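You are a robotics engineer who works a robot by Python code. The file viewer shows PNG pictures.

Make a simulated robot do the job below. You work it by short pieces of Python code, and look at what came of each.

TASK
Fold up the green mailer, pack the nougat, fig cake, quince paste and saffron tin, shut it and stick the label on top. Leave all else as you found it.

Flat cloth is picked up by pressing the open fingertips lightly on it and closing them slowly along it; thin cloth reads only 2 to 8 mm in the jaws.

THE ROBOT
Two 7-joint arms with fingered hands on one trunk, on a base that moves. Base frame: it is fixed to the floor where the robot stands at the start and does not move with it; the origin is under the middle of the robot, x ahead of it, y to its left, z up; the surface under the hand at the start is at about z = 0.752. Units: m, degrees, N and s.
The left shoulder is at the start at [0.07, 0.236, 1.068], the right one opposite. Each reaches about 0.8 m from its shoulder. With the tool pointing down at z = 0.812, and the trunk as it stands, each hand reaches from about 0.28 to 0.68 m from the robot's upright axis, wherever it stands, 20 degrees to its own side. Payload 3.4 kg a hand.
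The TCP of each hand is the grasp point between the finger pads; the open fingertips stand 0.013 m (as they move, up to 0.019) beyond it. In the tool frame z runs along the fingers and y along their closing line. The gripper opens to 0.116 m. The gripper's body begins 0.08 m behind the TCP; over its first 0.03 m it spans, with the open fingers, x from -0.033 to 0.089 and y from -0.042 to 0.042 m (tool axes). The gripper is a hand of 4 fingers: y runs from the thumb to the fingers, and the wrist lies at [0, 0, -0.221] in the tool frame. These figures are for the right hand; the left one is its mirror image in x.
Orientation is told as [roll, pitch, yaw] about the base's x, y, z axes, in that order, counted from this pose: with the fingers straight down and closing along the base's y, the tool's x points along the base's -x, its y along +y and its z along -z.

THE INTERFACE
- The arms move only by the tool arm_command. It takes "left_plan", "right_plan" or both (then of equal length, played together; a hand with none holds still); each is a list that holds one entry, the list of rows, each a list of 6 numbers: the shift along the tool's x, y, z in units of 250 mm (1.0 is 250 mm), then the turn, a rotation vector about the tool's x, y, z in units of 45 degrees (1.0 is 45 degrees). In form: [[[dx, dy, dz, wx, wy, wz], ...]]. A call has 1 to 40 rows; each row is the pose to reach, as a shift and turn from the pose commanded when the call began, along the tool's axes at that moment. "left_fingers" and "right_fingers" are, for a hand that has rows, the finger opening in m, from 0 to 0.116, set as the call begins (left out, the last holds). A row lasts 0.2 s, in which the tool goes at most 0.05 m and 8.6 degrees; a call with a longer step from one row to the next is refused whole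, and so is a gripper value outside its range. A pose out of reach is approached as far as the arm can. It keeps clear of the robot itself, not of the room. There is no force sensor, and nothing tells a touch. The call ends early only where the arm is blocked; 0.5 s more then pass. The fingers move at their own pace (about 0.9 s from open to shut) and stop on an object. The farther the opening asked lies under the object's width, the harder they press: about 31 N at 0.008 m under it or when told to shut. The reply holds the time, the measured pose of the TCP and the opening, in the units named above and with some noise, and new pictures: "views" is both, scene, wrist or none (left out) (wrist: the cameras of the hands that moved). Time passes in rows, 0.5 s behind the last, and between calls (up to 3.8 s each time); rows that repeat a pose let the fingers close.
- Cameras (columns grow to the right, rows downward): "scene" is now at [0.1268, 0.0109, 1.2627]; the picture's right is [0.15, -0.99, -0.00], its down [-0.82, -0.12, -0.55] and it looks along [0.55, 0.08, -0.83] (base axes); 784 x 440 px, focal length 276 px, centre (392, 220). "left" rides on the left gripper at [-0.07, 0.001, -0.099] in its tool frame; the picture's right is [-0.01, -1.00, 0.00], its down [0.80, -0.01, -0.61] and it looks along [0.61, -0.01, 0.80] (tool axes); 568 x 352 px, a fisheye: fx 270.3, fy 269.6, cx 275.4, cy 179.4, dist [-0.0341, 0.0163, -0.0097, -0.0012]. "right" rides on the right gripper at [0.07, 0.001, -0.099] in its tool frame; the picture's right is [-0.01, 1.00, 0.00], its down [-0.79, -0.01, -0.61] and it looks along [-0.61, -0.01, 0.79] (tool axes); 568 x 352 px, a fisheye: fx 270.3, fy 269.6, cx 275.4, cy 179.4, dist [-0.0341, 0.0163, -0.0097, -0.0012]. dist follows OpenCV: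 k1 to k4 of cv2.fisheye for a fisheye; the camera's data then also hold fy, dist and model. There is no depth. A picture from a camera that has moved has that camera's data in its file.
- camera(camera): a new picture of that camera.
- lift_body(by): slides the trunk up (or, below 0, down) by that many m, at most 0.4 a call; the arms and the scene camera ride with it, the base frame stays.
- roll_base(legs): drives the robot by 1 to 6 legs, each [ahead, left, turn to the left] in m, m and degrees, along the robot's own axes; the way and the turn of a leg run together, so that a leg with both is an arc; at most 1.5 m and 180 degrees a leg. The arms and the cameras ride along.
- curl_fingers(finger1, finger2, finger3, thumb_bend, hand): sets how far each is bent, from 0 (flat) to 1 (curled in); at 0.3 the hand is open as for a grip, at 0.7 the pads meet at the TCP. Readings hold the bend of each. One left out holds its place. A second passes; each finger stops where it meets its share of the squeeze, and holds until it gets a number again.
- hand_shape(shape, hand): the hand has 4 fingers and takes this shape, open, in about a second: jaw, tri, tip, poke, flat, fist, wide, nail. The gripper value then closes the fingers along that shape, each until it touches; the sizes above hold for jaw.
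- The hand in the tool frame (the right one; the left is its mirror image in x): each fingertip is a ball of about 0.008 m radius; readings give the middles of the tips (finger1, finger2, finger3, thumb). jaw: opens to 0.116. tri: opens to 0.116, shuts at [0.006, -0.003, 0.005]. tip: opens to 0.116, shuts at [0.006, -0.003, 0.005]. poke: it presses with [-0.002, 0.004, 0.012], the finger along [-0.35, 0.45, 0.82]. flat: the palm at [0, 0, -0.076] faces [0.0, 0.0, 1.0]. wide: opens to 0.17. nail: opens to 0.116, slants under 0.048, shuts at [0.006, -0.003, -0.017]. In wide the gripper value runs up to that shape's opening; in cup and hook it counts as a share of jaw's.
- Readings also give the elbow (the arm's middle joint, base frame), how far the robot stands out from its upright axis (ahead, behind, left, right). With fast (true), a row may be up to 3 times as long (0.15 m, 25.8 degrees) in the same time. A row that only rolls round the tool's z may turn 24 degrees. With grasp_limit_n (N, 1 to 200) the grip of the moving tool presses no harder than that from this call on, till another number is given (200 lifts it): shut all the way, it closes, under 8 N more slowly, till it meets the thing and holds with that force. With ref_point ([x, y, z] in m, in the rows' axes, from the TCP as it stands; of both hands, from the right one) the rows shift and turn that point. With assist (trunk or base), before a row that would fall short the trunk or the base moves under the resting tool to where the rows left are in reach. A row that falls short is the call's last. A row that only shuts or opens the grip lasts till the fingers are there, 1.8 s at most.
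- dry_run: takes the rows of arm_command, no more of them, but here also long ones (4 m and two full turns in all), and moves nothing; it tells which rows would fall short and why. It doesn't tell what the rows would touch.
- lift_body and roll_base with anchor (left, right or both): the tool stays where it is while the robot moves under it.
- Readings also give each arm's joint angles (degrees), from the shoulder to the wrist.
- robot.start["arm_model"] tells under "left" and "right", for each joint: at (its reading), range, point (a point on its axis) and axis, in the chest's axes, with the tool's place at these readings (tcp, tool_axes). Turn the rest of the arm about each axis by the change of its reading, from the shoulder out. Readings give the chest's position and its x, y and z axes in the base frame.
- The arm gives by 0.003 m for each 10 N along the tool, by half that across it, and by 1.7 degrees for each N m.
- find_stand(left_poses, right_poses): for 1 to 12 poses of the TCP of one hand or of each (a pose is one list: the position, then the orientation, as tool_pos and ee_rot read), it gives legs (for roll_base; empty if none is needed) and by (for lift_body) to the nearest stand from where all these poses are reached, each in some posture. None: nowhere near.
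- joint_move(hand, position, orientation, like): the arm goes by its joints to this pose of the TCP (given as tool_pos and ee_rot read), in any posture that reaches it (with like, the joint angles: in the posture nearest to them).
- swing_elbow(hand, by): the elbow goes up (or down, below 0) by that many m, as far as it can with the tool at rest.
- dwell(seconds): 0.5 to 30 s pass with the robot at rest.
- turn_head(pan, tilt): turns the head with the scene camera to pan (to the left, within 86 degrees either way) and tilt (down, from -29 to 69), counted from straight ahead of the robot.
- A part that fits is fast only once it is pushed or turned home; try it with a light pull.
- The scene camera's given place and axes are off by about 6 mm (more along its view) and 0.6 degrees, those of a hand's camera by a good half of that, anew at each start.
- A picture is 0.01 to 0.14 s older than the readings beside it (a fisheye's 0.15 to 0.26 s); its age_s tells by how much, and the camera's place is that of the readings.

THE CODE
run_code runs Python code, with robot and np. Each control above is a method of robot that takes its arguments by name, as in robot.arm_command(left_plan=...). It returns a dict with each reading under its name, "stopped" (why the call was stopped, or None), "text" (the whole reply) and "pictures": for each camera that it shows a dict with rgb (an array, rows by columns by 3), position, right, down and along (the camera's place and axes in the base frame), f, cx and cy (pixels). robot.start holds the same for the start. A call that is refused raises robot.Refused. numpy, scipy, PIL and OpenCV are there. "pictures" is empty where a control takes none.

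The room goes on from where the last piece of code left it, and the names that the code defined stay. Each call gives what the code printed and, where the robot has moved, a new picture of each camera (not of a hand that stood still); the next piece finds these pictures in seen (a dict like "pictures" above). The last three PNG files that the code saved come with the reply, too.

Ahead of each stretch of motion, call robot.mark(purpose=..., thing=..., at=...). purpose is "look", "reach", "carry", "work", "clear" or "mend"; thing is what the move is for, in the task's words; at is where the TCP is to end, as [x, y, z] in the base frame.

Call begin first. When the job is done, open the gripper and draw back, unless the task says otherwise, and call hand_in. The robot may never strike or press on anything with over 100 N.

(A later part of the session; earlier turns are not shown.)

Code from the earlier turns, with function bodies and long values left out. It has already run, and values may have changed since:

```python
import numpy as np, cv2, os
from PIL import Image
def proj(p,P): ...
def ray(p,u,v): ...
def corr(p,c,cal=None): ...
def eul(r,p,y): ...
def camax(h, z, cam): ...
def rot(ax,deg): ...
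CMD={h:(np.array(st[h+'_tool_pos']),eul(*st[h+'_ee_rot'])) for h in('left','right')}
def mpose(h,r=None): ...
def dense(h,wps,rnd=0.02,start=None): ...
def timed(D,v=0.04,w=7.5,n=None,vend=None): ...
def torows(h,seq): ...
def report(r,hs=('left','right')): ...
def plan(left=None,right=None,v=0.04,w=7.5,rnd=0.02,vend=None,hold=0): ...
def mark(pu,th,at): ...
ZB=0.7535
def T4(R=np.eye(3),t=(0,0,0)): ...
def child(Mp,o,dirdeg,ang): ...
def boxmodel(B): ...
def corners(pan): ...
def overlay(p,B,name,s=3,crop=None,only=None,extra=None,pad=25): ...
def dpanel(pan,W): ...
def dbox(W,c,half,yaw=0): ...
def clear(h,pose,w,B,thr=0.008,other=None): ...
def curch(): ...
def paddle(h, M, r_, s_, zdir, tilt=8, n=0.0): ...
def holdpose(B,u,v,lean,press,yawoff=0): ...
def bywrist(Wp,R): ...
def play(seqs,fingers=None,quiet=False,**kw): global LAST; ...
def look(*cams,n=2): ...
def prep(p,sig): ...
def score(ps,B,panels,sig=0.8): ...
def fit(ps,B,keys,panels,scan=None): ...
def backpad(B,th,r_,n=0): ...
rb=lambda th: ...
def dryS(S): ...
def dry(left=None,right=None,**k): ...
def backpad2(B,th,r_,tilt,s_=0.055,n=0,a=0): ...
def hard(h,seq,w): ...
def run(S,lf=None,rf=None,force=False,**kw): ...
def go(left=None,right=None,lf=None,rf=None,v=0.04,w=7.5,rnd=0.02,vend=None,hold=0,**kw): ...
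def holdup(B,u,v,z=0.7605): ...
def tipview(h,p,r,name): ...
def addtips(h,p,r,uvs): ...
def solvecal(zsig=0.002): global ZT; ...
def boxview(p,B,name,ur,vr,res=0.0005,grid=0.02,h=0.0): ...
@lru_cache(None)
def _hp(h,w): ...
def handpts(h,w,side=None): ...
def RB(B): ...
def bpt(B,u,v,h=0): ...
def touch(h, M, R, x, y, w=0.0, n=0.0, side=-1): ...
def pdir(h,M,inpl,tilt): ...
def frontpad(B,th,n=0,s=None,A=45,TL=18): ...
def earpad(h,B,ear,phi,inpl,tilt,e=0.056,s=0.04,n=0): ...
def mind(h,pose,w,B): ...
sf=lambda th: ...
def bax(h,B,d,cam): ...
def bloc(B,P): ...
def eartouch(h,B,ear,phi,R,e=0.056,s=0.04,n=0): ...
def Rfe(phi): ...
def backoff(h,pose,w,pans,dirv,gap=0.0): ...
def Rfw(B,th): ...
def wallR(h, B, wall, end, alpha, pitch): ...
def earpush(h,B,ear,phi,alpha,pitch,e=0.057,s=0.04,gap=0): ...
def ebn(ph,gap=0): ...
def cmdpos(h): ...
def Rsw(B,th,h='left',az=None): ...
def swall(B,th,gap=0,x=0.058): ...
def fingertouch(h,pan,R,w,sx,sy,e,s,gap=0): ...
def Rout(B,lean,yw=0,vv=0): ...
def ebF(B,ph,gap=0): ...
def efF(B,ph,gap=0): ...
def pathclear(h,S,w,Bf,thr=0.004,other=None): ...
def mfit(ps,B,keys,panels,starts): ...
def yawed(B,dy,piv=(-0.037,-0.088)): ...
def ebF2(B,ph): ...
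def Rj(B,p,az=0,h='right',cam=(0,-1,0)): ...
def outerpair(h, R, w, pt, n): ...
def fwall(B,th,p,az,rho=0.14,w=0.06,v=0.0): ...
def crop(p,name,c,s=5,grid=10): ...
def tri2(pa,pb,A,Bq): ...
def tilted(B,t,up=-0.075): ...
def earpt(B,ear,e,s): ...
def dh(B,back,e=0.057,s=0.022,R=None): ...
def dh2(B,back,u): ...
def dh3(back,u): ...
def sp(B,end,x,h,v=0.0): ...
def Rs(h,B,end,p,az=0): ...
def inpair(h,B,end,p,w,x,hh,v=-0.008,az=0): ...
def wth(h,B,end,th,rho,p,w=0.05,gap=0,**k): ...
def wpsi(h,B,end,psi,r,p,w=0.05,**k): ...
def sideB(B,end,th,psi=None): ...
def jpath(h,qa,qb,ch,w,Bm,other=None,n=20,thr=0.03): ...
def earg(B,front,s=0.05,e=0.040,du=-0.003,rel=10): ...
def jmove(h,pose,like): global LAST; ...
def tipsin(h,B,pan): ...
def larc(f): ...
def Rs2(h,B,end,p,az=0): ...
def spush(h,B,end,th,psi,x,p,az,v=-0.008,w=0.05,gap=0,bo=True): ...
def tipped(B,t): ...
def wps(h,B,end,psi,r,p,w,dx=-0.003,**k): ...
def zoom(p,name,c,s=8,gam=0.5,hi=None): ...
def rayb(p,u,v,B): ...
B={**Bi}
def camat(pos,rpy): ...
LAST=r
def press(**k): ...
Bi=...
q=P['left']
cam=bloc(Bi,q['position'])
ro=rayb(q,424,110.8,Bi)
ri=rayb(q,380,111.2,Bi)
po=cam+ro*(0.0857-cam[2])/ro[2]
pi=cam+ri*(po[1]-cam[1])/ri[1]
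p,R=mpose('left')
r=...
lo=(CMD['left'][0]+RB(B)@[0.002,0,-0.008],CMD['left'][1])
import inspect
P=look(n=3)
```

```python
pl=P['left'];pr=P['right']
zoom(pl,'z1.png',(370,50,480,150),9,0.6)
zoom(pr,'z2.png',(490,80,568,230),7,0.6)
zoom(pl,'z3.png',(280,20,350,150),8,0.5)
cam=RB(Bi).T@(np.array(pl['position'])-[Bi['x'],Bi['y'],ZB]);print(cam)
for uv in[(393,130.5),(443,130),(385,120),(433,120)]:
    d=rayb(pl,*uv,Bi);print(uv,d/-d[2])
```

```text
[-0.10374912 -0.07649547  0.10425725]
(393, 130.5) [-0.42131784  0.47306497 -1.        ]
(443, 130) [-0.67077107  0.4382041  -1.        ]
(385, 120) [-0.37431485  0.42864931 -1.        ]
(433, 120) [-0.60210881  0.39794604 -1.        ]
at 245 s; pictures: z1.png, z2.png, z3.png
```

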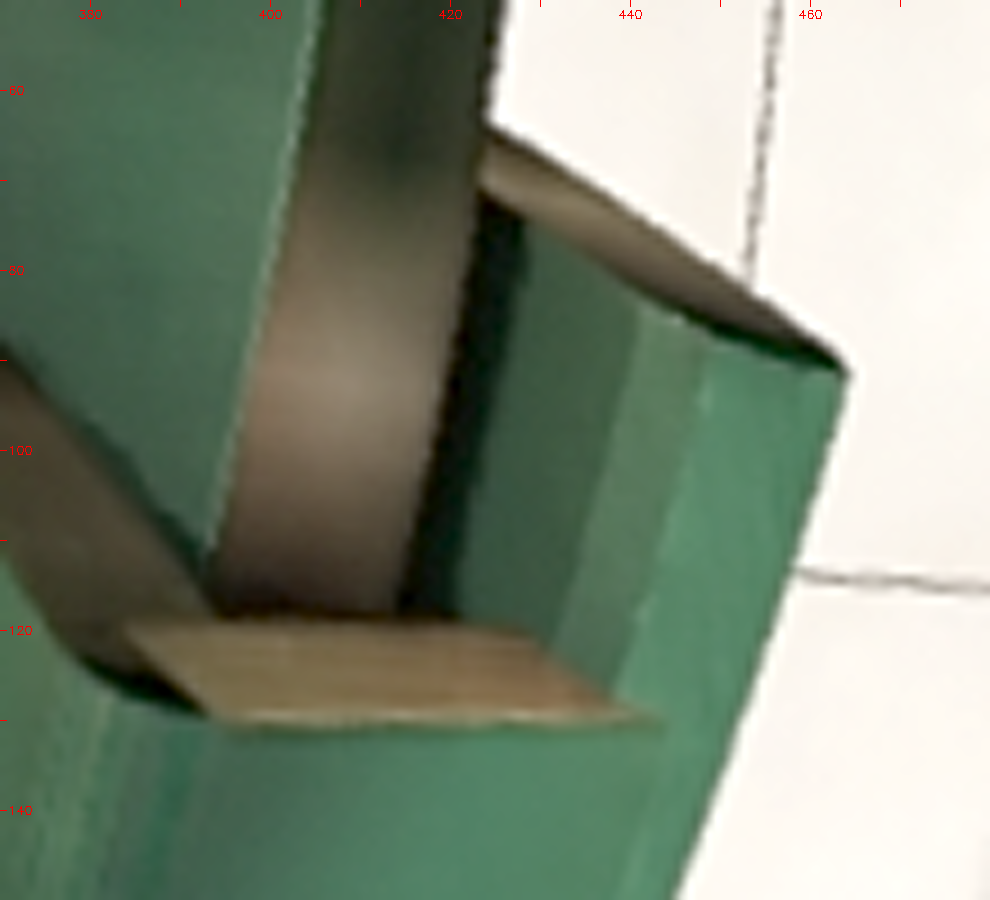

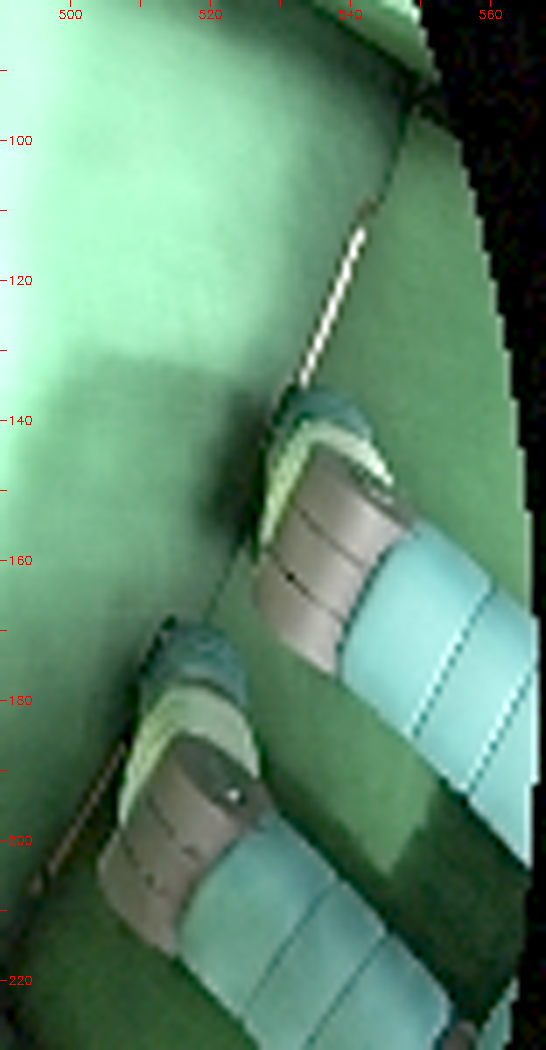

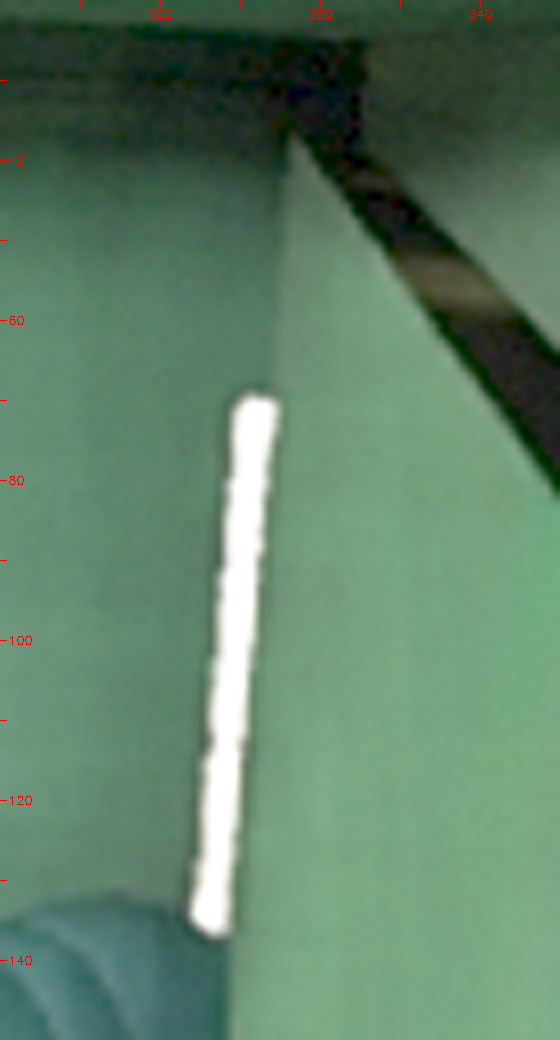

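```python
p,R=CMD['left']
mark('work','green mailer: left side wall, check that the tabs hold',p+[0,0,0.012])
r=press(left=[(p+[0,-0.001,0.012],R)],v=0.01)
r=robot.curl_fingers(finger1=0.66,finger2=0.66,hand='left');LAST=r
print(r['left_tool_pos'],r['left_bend'],r['left_fingertips'])
P=look('left','right')
pl=P['left'];pr=P['right']
Image.fromarray(pl['rgb']).resize((1136,704),Image.BICUBIC).save('z1.png')
zoom(pr,'z2.png',(490,80,568,230),7,0.6)
```

```text
Traceback (most recent call last):
  File "code154", line 3, in <module>
    r=press(left=[(p+[0,-0.001,0.012],R)],v=0.01)
  File "code147", line 2, in press
    try: return go(**k)
                ~~^^^^^
  File "code27", line 25, in go
    return run(plan(left,right,v,w,rnd,vend,hold),lf,rf,**kw)
  File "code27", line 21, in run
    if w and not force: raise RuntimeError('not moved, %s too near: %s'%(h,w[:8]))
                        ^^^^^^^^^^^^^^^^^^^^^^^^^^^^^^^^^^^^^^^^^^^^^^^^^^^^^^^^^^
RuntimeError: not moved, left too near: [(0, 'table', 'mid', -5)]
at 245 s; pictures: scene
```

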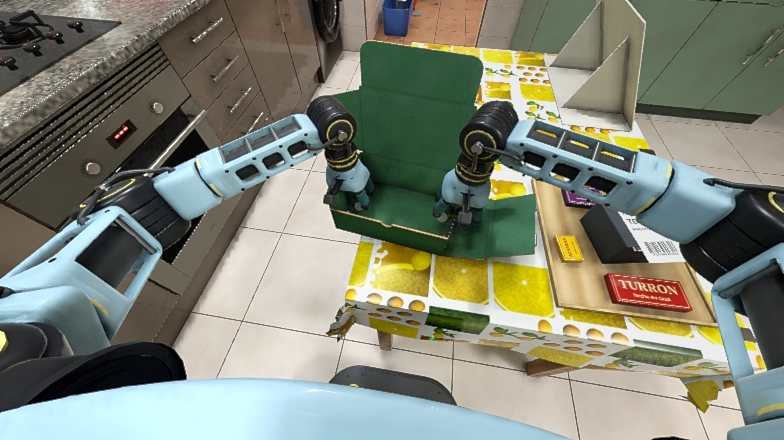

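```python
p,R=CMD['left']
r=press(left=[(p+[0,-0.001,0.012],R)],v=0.01,force=True)
r=robot.curl_fingers(finger1=0.68,finger2=0.68,hand='left');LAST=r
print(r['left_tool_pos'],r['left_bend'],r['left_fingertips'])
P=look('left','right')
pl=P['left'];pr=P['right']
Image.fromarray(pl['rgb']).resize((1136,704),Image.BICUBIC).save('z1.png')
zoom(pr,'z2.png',(490,80,568,230),7,0.6)
```

```text
left at [0.3787 0.3873 0.7575] [5.2, 0.2, 173.1] err mm [-1.  -1.2  3. ] deg 0.8 w 0.0081 q [57.4, 36.1, -63.6, 93.7, -111.8, 93.1, 133.0]
[0.3808, 0.3947, 0.76] [0.73, 0.73, 0.62, 0.62] [[-0.0192, 0.0058, -0.0036], [0.0194, 0.0058, -0.0034], [0.0192, -0.0173, 0.0091], [-0.019, -0.0182, 0.004]]
at 247 s; pictures: scene, right, left, z1.png, z2.png
```

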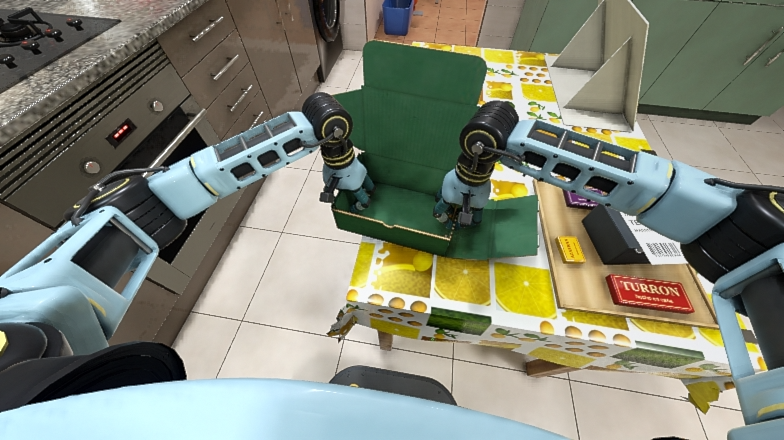

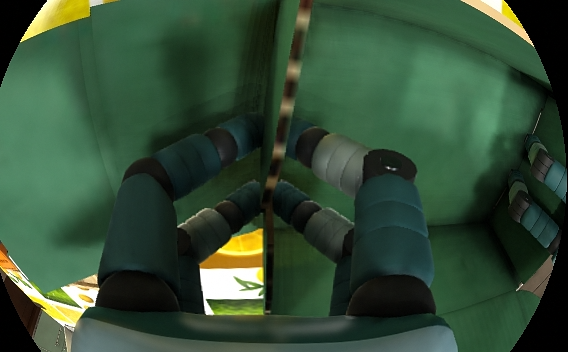

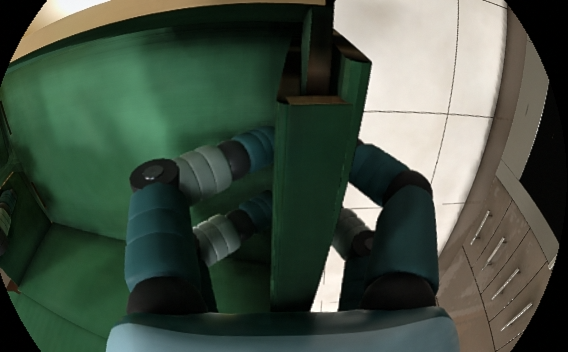

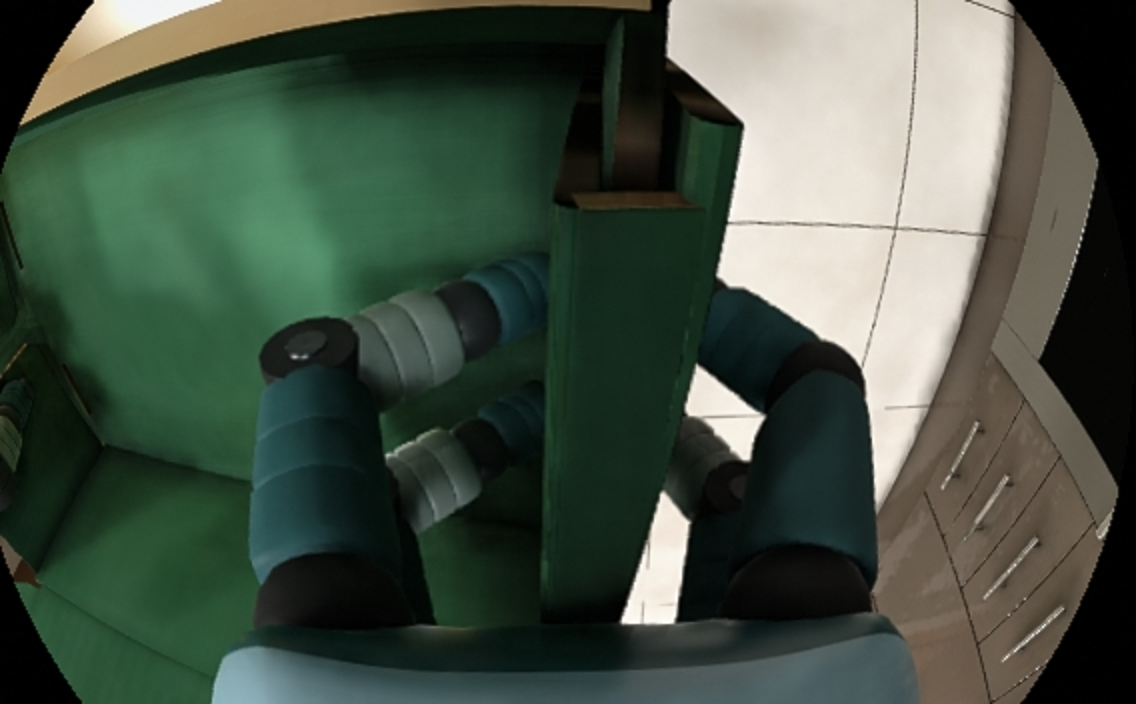

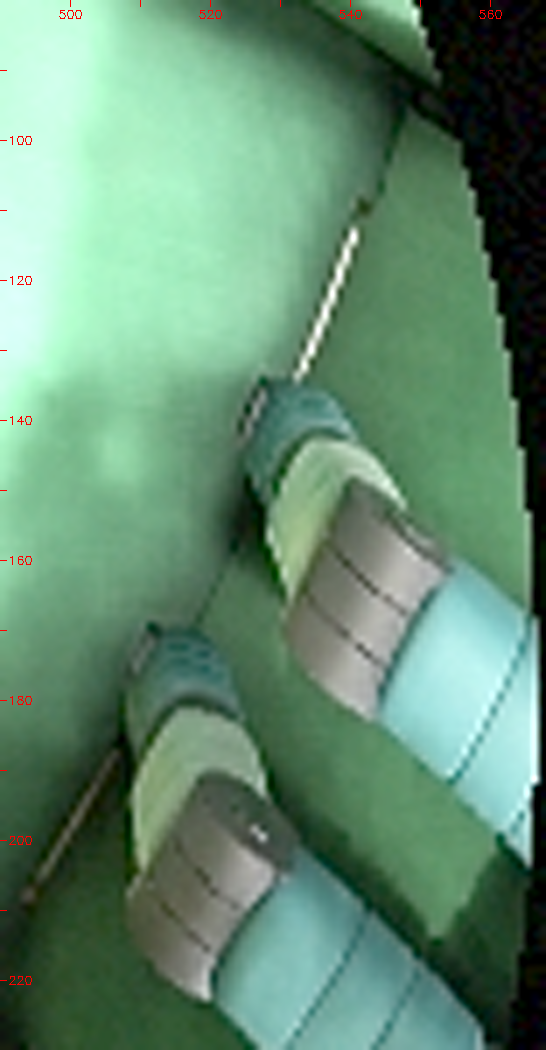

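```python
p,R=CMD['left']
tgt=np.array([0.3812,0.3975,0.7735])
R2=Rs('left',Bi,'N',90) if False else R
print(bloc(Bi,tgt))
r=press(left=[(p+[0.001,0.006,0.010],R),(tgt,R)],lf=0.024,v=0.012,force=True,hold=1)
print(r['left_tool_pos'],r['left_bend'],r['left_fingertips'])
P=look('left','right')
pl=P['left'];pr=P['right']
Image.fromarray(pl['rgb']).resize((1136,704),Image.BICUBIC).save('z1.png')
zoom(pr,'z2.png',(490,80,568,230),7,0.6)
```

```text
[-0.10750064 -0.00210027  0.02      ]
left at [0.3816 0.3959 0.7736] [5.9, 0.0, 173.1] err mm [ 0.4 -1.6  0.1] deg 0.1 w 0.0206 q [58.3, 37.7, -62.1, 94.7, -109.8, 94.5, 132.3]
[0.3816, 0.3959, 0.7736] [0.72, 0.72, 0.61, 0.62] [[-0.0191, 0.0077, -0.0028], [0.0188, 0.0081, -0.0015], [0.0191, -0.02, 0.0092], [-0.019, -0.0182, 0.004]]
at 249 s; pictures: scene, left, z1.png, z2.png
```

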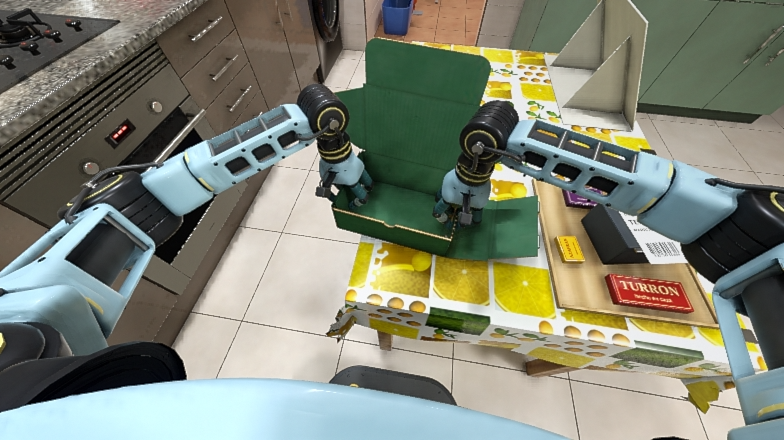

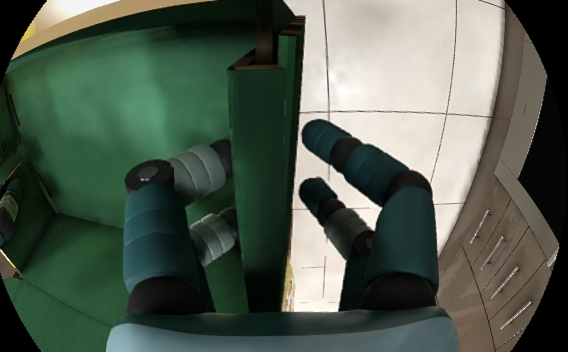

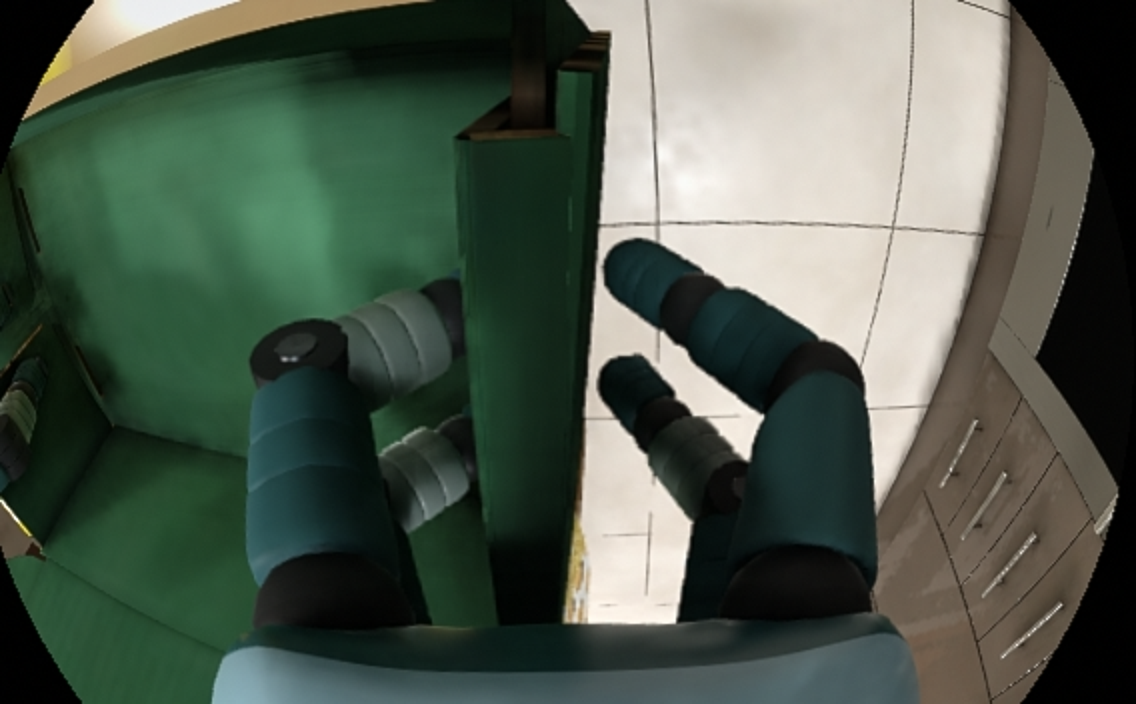

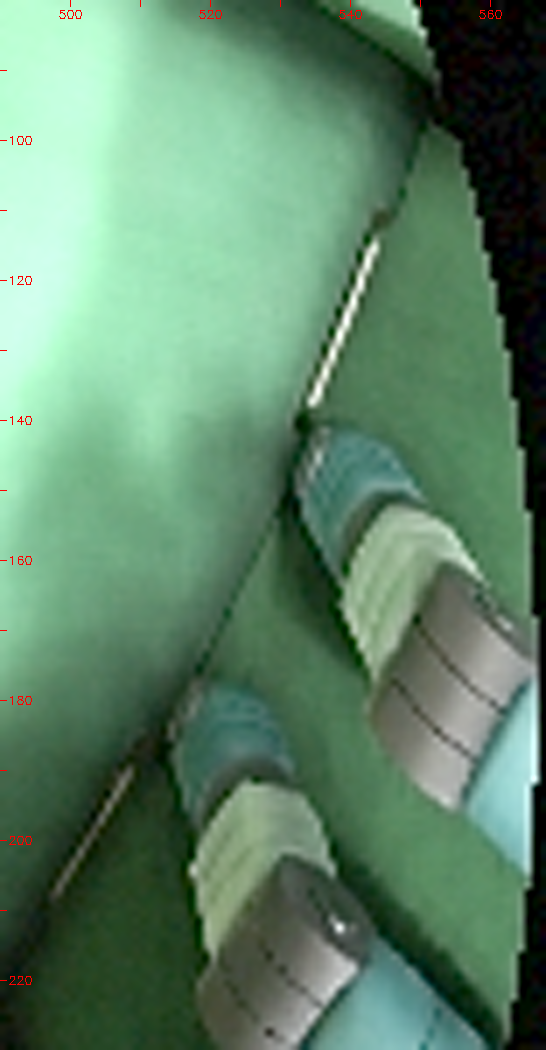

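```python
p,R=CMD['left']
r=press(left=[(p+[0,0.0,0.003],R)],lf=0.042,v=0.012,force=True,hold=1)
print(r['left_tool_pos'],r['left_bend'],r['left_fingertips'])
P=look('left','right')
pl=P['left'];pr=P['right']
Image.fromarray(pl['rgb']).resize((1136,704),Image.BICUBIC).save('z1.png')
zoom(pr,'z2.png',(490,80,568,230),7,0.6)
```

```text
left at [0.3816 0.3992 0.7763] [6.0, 0.0, 173.2] err mm [ 0.4  1.7 -0.2] deg 0.0 w 0.0432 q [58.6, 37.9, -61.9, 95.0, -109.4, 94.9, 132.4]
[0.3816, 0.3992, 0.7763] [0.55, 0.53, 0.55, 0.56] [[-0.019, 0.0305, 0.0055], [0.0193, 0.0327, 0.0049], [0.0192, -0.03, 0.0055], [-0.0188, -0.0286, 0.0059]]
at 250 s; pictures: scene, left, z1.png, z2.png
```

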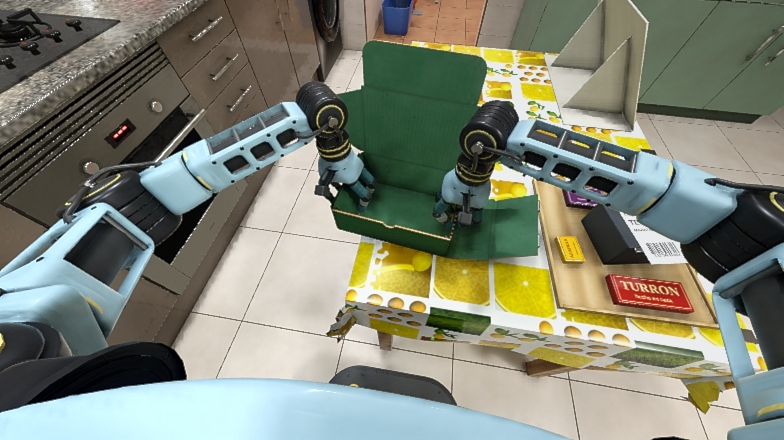

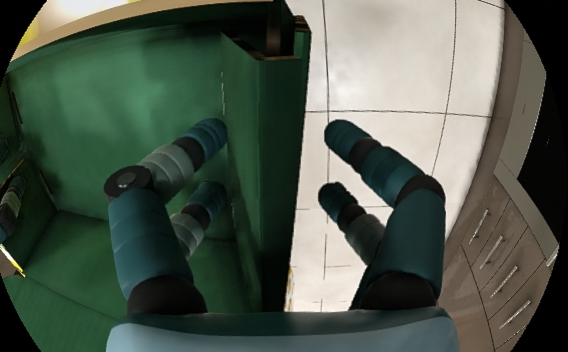

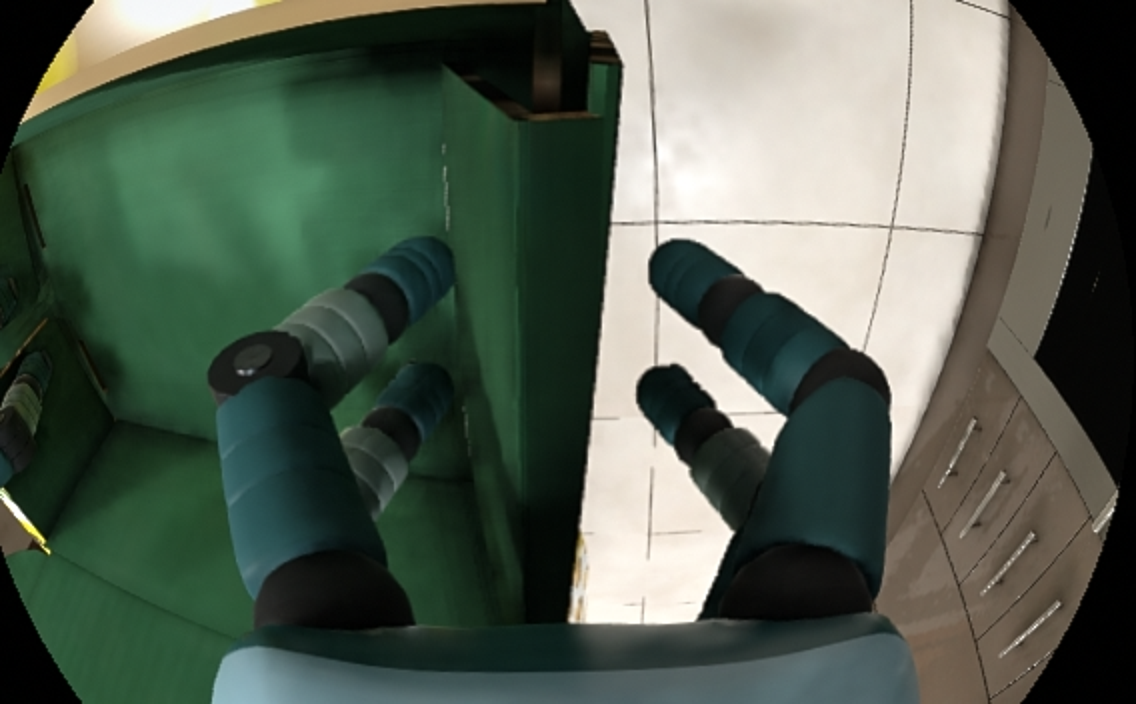

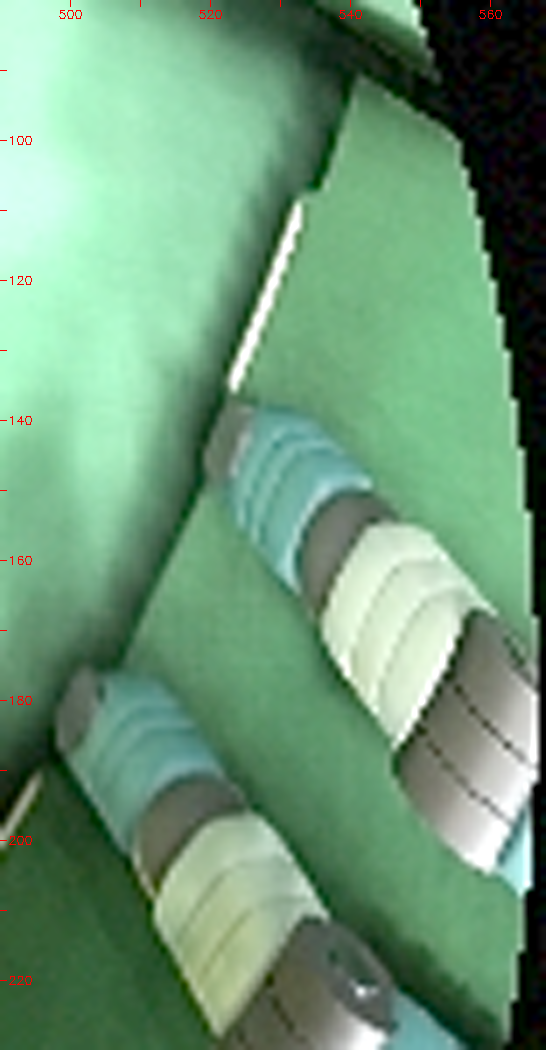

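```python
def Rt(h,B,end,p,phi):
    R=Rs(h,B,end,p)
    return R
R0=CMD['left'][1]
print(np.round(RB(Bi).T@R0,3)); print(np.round(RB(Bi).T@Rs('left',Bi,'N',96),3))
pl=P['left']
cam=bloc(Bi,np.array(pl['position']));print('cam',cam)
zoom(pl,'z1.png',(210,0,330,90),9,0.5)
```

```text
[[-0.002  0.995  0.105]
 [ 1.     0.002  0.   ]
 [ 0.     0.105 -0.995]]
[[ 0.     0.995 -0.105]
 [ 1.    -0.     0.   ]
 [ 0.    -0.105 -0.995]]
cam [-0.11600166 -0.07482697  0.12521274]
at 250 s; pictures: z1.png
```

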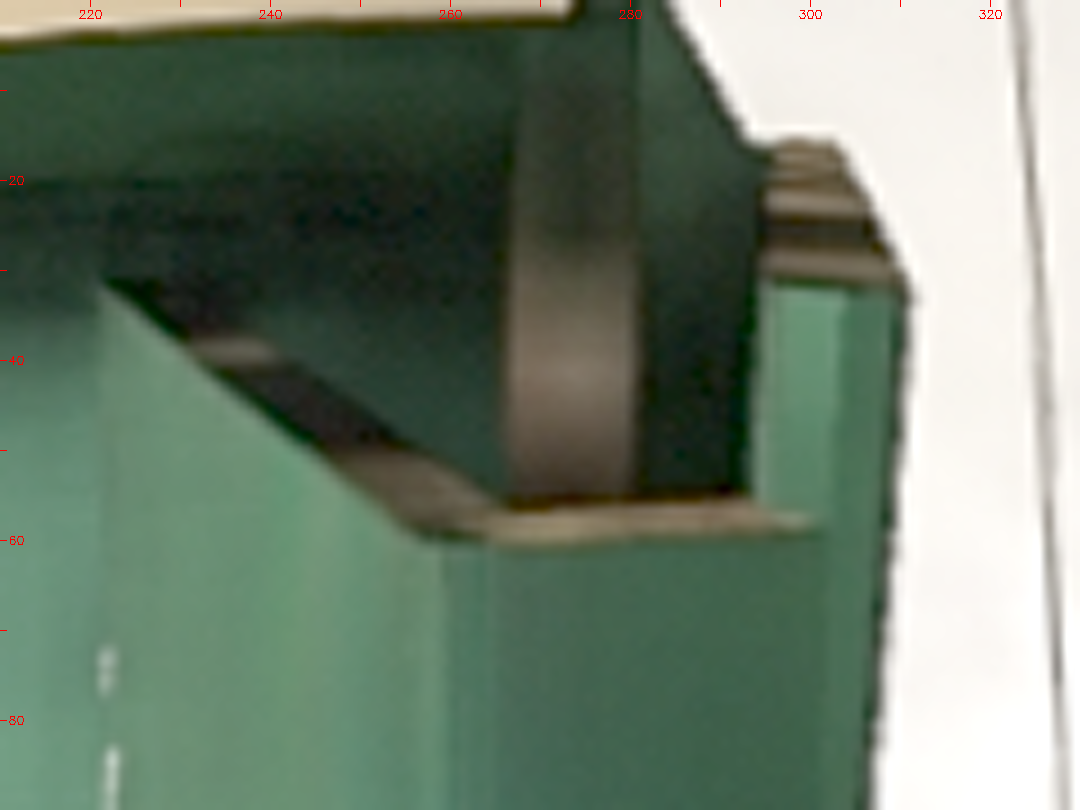

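```python
for uv,h in[((310,31),0.0845),((301,58),0.0857),((262,60),0.087),((273,40),0.079),((301.5,150),0.0857),((292,250),0.0857)]:
    d=rayb(pl,*uv,Bi);print(uv,np.round(cam+d*(h-cam[2])/d[2],4))
def Rtl(h,B,end,p,phi):
    R=Rs(h,B,end,p); 
    ax=R[:,1]*np.sign(np.cross(R[:,1],R[:,2])@RB(B)[:,1])
    return rot(ax,phi)@R
Rn=Rtl('left',Bi,'N',93,25);print(np.round(RB(Bi).T@Rn,3))
t=(sp(Bi,'N',0.004,0.031,0.002),Rn)
Bn=dict(Bi,rN=90,iN=90)
print(clear('left',t,0.008,Bn,0.012))
t2=(sp(Bi,'N',0.004,0.024,0.002),Rn)
print(clear('left',t2,0.008,Bn,0.012))
print(dry(left=[t]))
```

```text
(310, 31) [-0.1169 -0.0712  0.0845]
(301, 58) [-0.1158 -0.0671  0.0857]
(262, 60) [-0.1103 -0.0668  0.087 ]
(273, 40) [-0.111  -0.0688  0.079 ]
(301.5, 150) [-0.1167 -0.0513  0.0857]
(292, 250) [-0.1166 -0.0241  0.0857]
[[ 0.022  0.999 -0.047]
 [ 0.906 -0.     0.423]
 [ 0.422 -0.052 -0.905]]
['base:tip 10', 'front:cam 4', 'efN:tip 1', 'ebN:tip 0', 'oN:tip -2', 'rN:cam 2', 'iN:tip -1']
['base:tip 3', 'front:cam -3', 'efN:cam 1', 'ebN:tip 0', 'oN:tip -2', 'rN:cam -4', 'iN:cam -3']
6 rows: every row is in reach
True
at 250 s; pictures: scene
```

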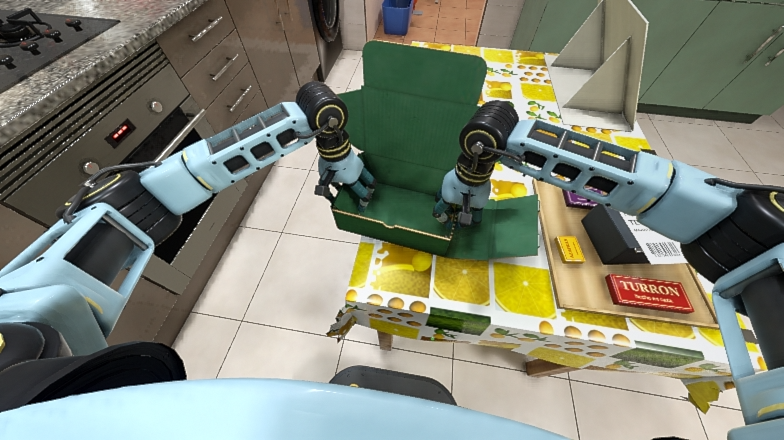

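```python
ps=look('scene',n=4)['scene']
pL,RL=mpose('left')
pts=np.array([[-0.07,0,-0.099],[-0.033,0,-0.083],[-0.089,0,-0.099],[-0.033,0,-0.12],[0,0,-0.221]])
print(proj(ps,pL+pts@RL.T))
zoom(ps,'z1.png',(300,130,390,220),10,0.7)
zoom(ps,'z2.png',(425,150,505,240),10,0.7)
```

```text
[[361.2001064  145.14122461]
 [353.93393318 162.54459936]
 [365.16770901 139.44585613]
 [351.88953324 148.82693754]
 [335.04120908 113.40270335]]
at 250 s; pictures: z1.png, z2.png
```

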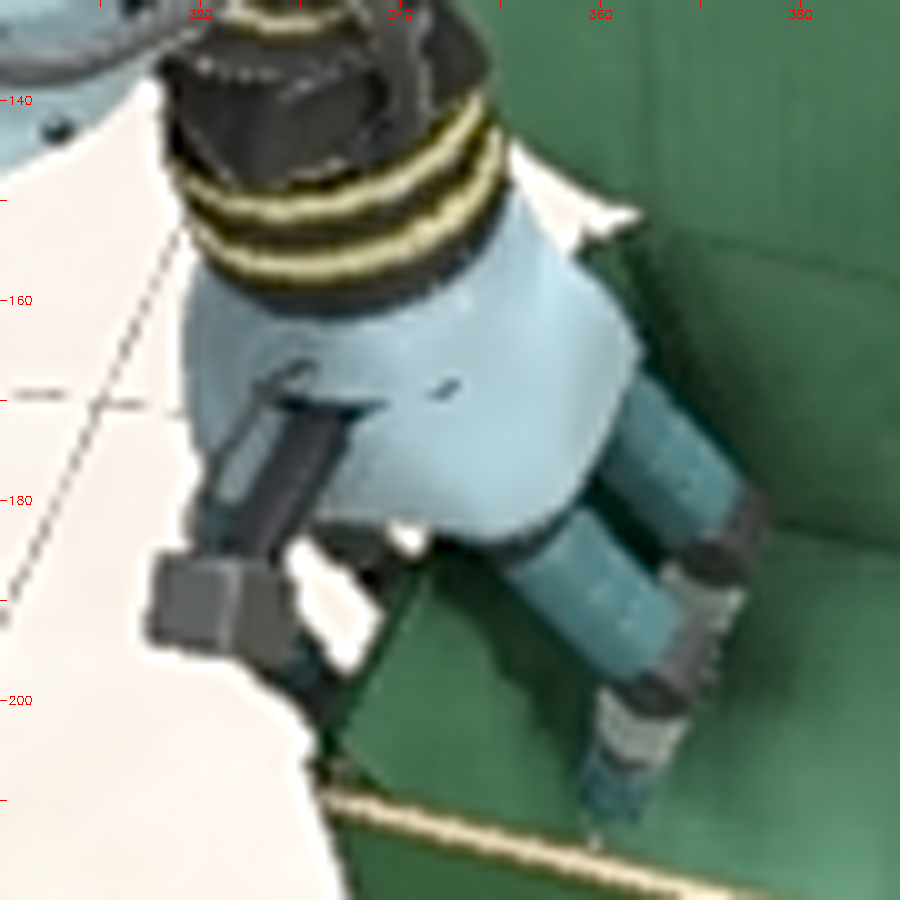

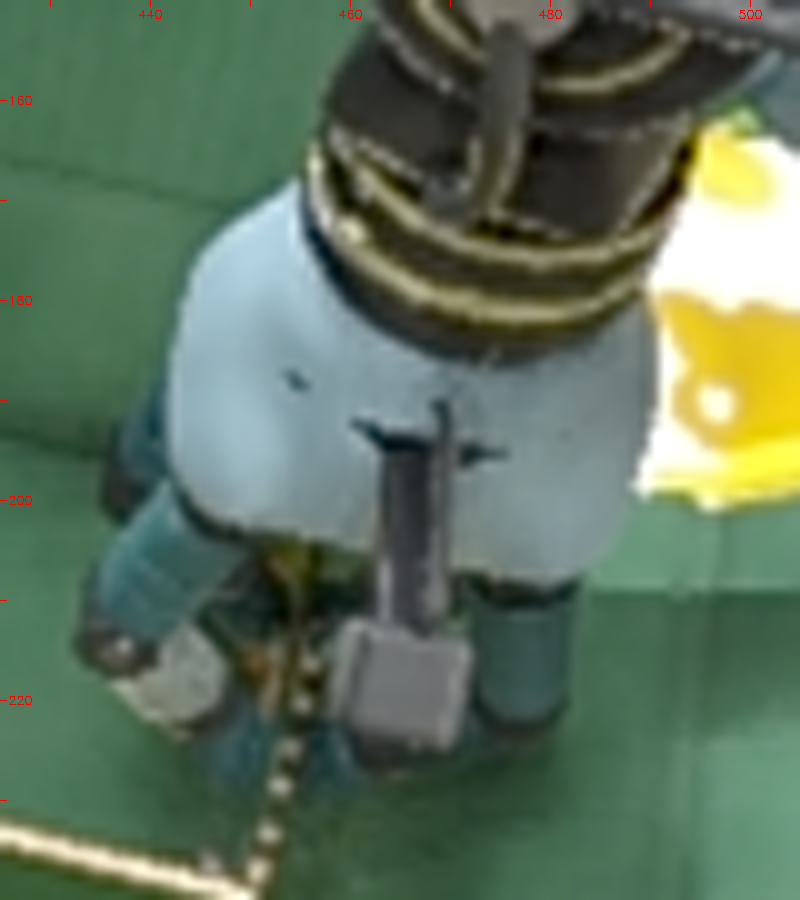

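```python
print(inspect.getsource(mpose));print(pL,RL);print(CMD['left']);print(P['left']['position'],pL+RL@[-0.07,0,-0.099])
print(proj(ps,np.array([P['left']['position']])), proj(ps,np.array([pL])))
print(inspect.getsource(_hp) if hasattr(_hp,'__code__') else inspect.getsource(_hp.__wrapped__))
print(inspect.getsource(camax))
```

```text
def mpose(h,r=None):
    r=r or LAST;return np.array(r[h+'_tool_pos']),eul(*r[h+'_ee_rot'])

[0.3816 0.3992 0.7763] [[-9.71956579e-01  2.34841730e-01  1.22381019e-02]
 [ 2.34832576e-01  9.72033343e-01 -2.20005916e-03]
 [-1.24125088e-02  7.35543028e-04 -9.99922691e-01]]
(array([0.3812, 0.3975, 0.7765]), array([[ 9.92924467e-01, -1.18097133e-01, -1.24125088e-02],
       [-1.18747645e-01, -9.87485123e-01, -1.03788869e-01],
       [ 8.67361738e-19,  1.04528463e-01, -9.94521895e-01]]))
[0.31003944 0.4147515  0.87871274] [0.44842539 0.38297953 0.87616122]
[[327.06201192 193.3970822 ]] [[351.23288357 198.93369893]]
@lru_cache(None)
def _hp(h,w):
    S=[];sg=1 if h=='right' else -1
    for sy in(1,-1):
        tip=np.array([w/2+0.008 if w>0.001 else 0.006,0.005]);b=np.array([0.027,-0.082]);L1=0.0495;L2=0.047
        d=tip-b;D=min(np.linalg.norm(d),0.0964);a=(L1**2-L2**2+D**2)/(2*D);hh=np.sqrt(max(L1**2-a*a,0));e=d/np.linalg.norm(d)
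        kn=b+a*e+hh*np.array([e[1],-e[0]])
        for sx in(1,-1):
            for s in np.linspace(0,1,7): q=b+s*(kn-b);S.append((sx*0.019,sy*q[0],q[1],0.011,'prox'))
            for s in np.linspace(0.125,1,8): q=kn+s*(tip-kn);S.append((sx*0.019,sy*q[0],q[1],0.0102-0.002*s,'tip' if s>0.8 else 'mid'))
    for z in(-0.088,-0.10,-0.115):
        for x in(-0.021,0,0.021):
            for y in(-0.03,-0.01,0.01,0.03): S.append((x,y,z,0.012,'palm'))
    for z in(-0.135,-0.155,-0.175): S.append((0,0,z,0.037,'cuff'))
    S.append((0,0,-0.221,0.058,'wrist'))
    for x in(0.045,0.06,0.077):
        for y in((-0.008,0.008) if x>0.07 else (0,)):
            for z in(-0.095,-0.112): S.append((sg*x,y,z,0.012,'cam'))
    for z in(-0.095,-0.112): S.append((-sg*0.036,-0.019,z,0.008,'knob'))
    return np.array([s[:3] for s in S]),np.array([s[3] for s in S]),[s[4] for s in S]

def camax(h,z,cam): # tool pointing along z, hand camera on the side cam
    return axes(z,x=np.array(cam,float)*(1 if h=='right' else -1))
at 250 s; pictures: none, as the robot has not moved
```

```python
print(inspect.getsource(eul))
R0=np.diag([-1.,1,-1])
import dis,types
used=set()
for k,f in list(globals().items()):
    f=getattr(f,'__wrapped__',f)
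    if isinstance(f,types.FunctionType) and f.__globals__ is globals():
        def walk(co):
            for ins in dis.get_instructions(co):
                if ins.opname=='LOAD_GLOBAL': used.add(ins.argval)
            for c in co.co_consts:
                if isinstance(c,types.CodeType): walk(c)
        walk(f.__code__)
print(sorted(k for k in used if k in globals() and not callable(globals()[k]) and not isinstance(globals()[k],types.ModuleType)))
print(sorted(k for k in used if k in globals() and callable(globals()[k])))
print(mpose('left'));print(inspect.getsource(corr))
```

```text
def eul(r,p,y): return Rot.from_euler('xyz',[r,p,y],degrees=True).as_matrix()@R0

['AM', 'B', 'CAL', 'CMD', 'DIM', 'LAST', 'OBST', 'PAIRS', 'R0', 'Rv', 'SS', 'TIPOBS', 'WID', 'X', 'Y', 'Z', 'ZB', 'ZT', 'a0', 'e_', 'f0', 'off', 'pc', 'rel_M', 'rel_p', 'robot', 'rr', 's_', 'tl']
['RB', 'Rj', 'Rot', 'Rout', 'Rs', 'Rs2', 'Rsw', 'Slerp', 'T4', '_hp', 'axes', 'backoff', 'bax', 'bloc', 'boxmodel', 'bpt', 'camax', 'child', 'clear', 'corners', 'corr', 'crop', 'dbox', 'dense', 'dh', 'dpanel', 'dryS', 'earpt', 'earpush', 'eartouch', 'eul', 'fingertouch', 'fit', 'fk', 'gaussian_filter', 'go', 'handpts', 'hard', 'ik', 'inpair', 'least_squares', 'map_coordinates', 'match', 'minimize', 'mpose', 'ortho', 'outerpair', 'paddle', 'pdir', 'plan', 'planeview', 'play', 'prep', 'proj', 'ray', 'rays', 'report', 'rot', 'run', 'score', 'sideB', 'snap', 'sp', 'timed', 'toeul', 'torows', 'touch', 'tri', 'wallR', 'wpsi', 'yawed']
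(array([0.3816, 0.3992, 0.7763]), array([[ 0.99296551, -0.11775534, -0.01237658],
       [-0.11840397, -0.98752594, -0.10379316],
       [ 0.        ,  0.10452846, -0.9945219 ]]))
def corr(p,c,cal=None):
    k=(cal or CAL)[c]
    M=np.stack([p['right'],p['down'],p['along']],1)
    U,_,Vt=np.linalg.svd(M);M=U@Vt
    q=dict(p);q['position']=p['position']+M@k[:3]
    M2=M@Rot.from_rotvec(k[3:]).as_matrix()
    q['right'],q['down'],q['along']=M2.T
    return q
at 250 s; pictures: none, as the robot has not moved
```

```python
Rn=Rtl('left',Bi,'N',93,25)
t1=(sp(Bi,'N',0.0045,0.031,0.010),Rn)
mark('work','green mailer: left inner wall, press it out against the ears and its top down',t1[0])
r=go(left=[t1],lf=0.014,v=0.02,w=6,force=True)
r=go(left=[(sp(Bi,'N',0.0045,0.030,0.010),Rn)],lf=0.0,v=0.02,hold=2,grasp_limit_n=12,force=True)
print(r['left_bend'],r['left_fingertips'])
P=look('left','right')
pl=P['left'];pr=P['right']
Image.fromarray(pl['rgb']).resize((1136,704),Image.BICUBIC).save('z1.png')
zoom(pr,'z2.png',(490,80,568,230),7,0.6)
```

```text
left at [0.3912 0.4011 0.7834] [-3.2, 23.2, 171.6] err mm [-2.7 -0.9 -1.1] deg 1.8 w 0.0228 q [56.2, 45.5, -67.7, 114.4, -133.0, 85.4, 144.5]
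left at [0.3943 0.4006 0.7836] [-3.3, 24.5, 171.5] err mm [ 0.4 -1.4  0.1] deg 0.5 w 0.0233 q [55.9, 45.9, -67.9, 115.1, -134.3, 84.7, 145.0]
[0.69, 0.68, 0.7, 0.63] [[-0.0194, 0.0121, 0.0005], [0.0192, 0.0132, 0.0013], [0.0189, -0.0102, -0.0008], [-0.0184, -0.0121, 0.0009]]
at 253 s; pictures: scene, left, z1.png, z2.png
```

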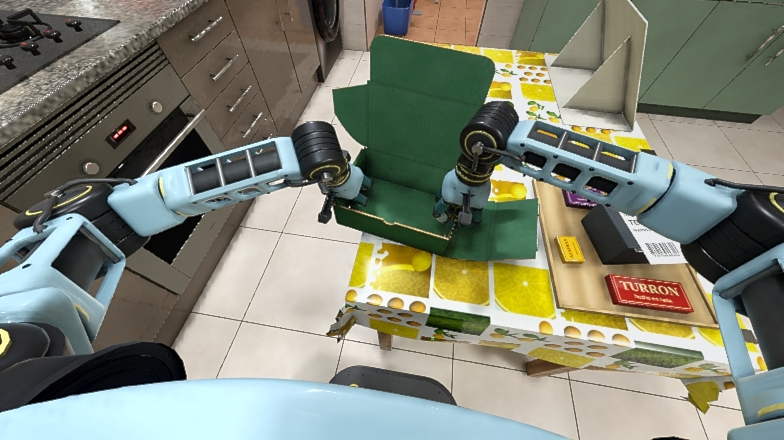

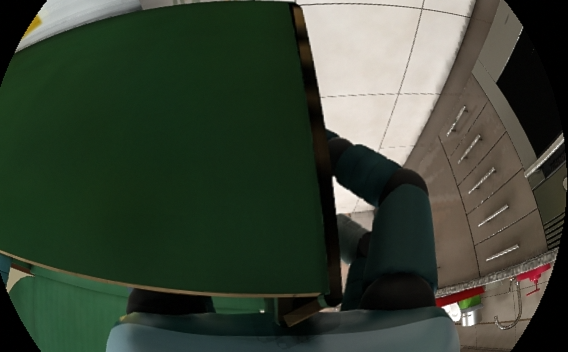

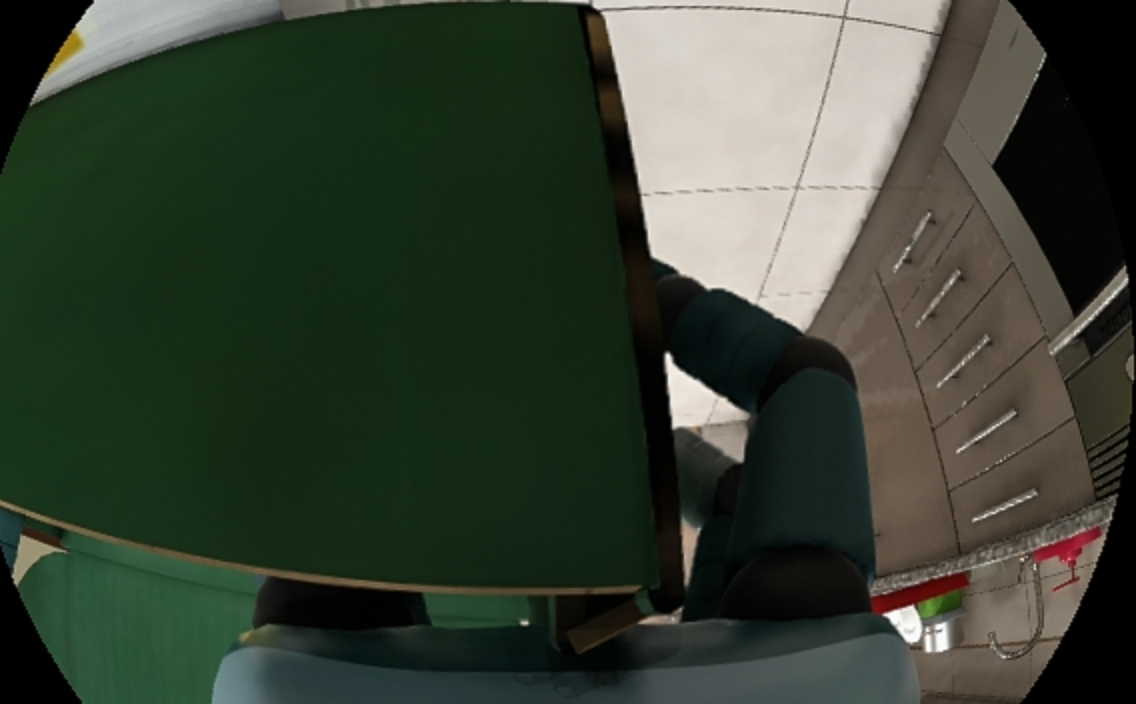

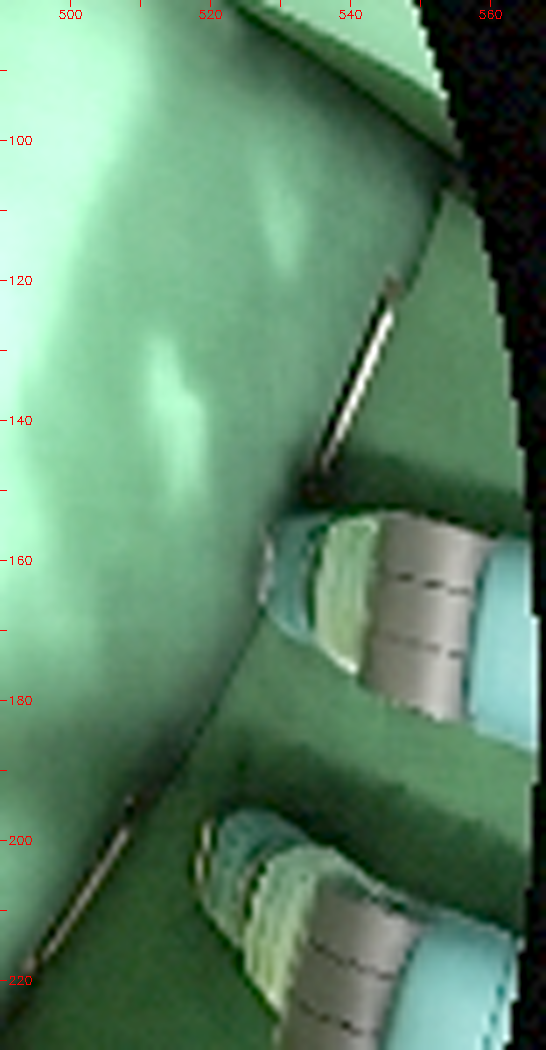

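```python
zoom(pl,'z1.png',(250,270,360,352),10,0.5)
cam=bloc(Bi,np.array(pl['position']));print('cam',cam)
for uv in[(284,317),(288,327),(317,301),(322,310),(342,305),(328,293),(303,8),(293,3),(200,294),(100,280)]:
    d=rayb(pl,*uv,Bi);print(uv,np.round(d/d[1],3))
ps=look('scene',n=3)['scene']
overlay(ps,Bi,'z2.png',4,crop=(310,25,550,270))
print(report(LAST,['left','right']))
```

```text
cam [-0.10718758 -0.10028916  0.09353433]
(284, 317) [-0.038  1.     0.023]
(288, 327) [-0.05   1.     0.062]
(317, 301) [-0.161  1.    -0.028]
(322, 310) [-0.177  1.     0.008]
(342, 305) [-0.253  1.    -0.001]
(328, 293) [-0.204  1.    -0.054]
(303, 8) [-0.352  1.    -2.162]
(293, 3) [-0.278  1.    -2.271]
(200, 294) [ 0.268  1.    -0.068]
(100, 280) [ 0.73   1.    -0.088]
left at [0.3943 0.4006 0.7836] [-3.3, 24.5, 171.5] err mm [ 0.4 -1.4  0.1] deg 0.5 w 0.0233 q [55.9, 45.9, -67.9, 115.1, -134.3, 84.7, 145.0]
right at [0.3578 0.1706 0.7883] [2.2, -0.1, -3.0] err mm [-0.3  1.5  8.8] deg 0.4 w 0.0097 q [78.4, 30.7, -86.8, 97.0, -99.6, 86.4, 159.6]
None
at 253 s; pictures: z1.png, z2.png
```

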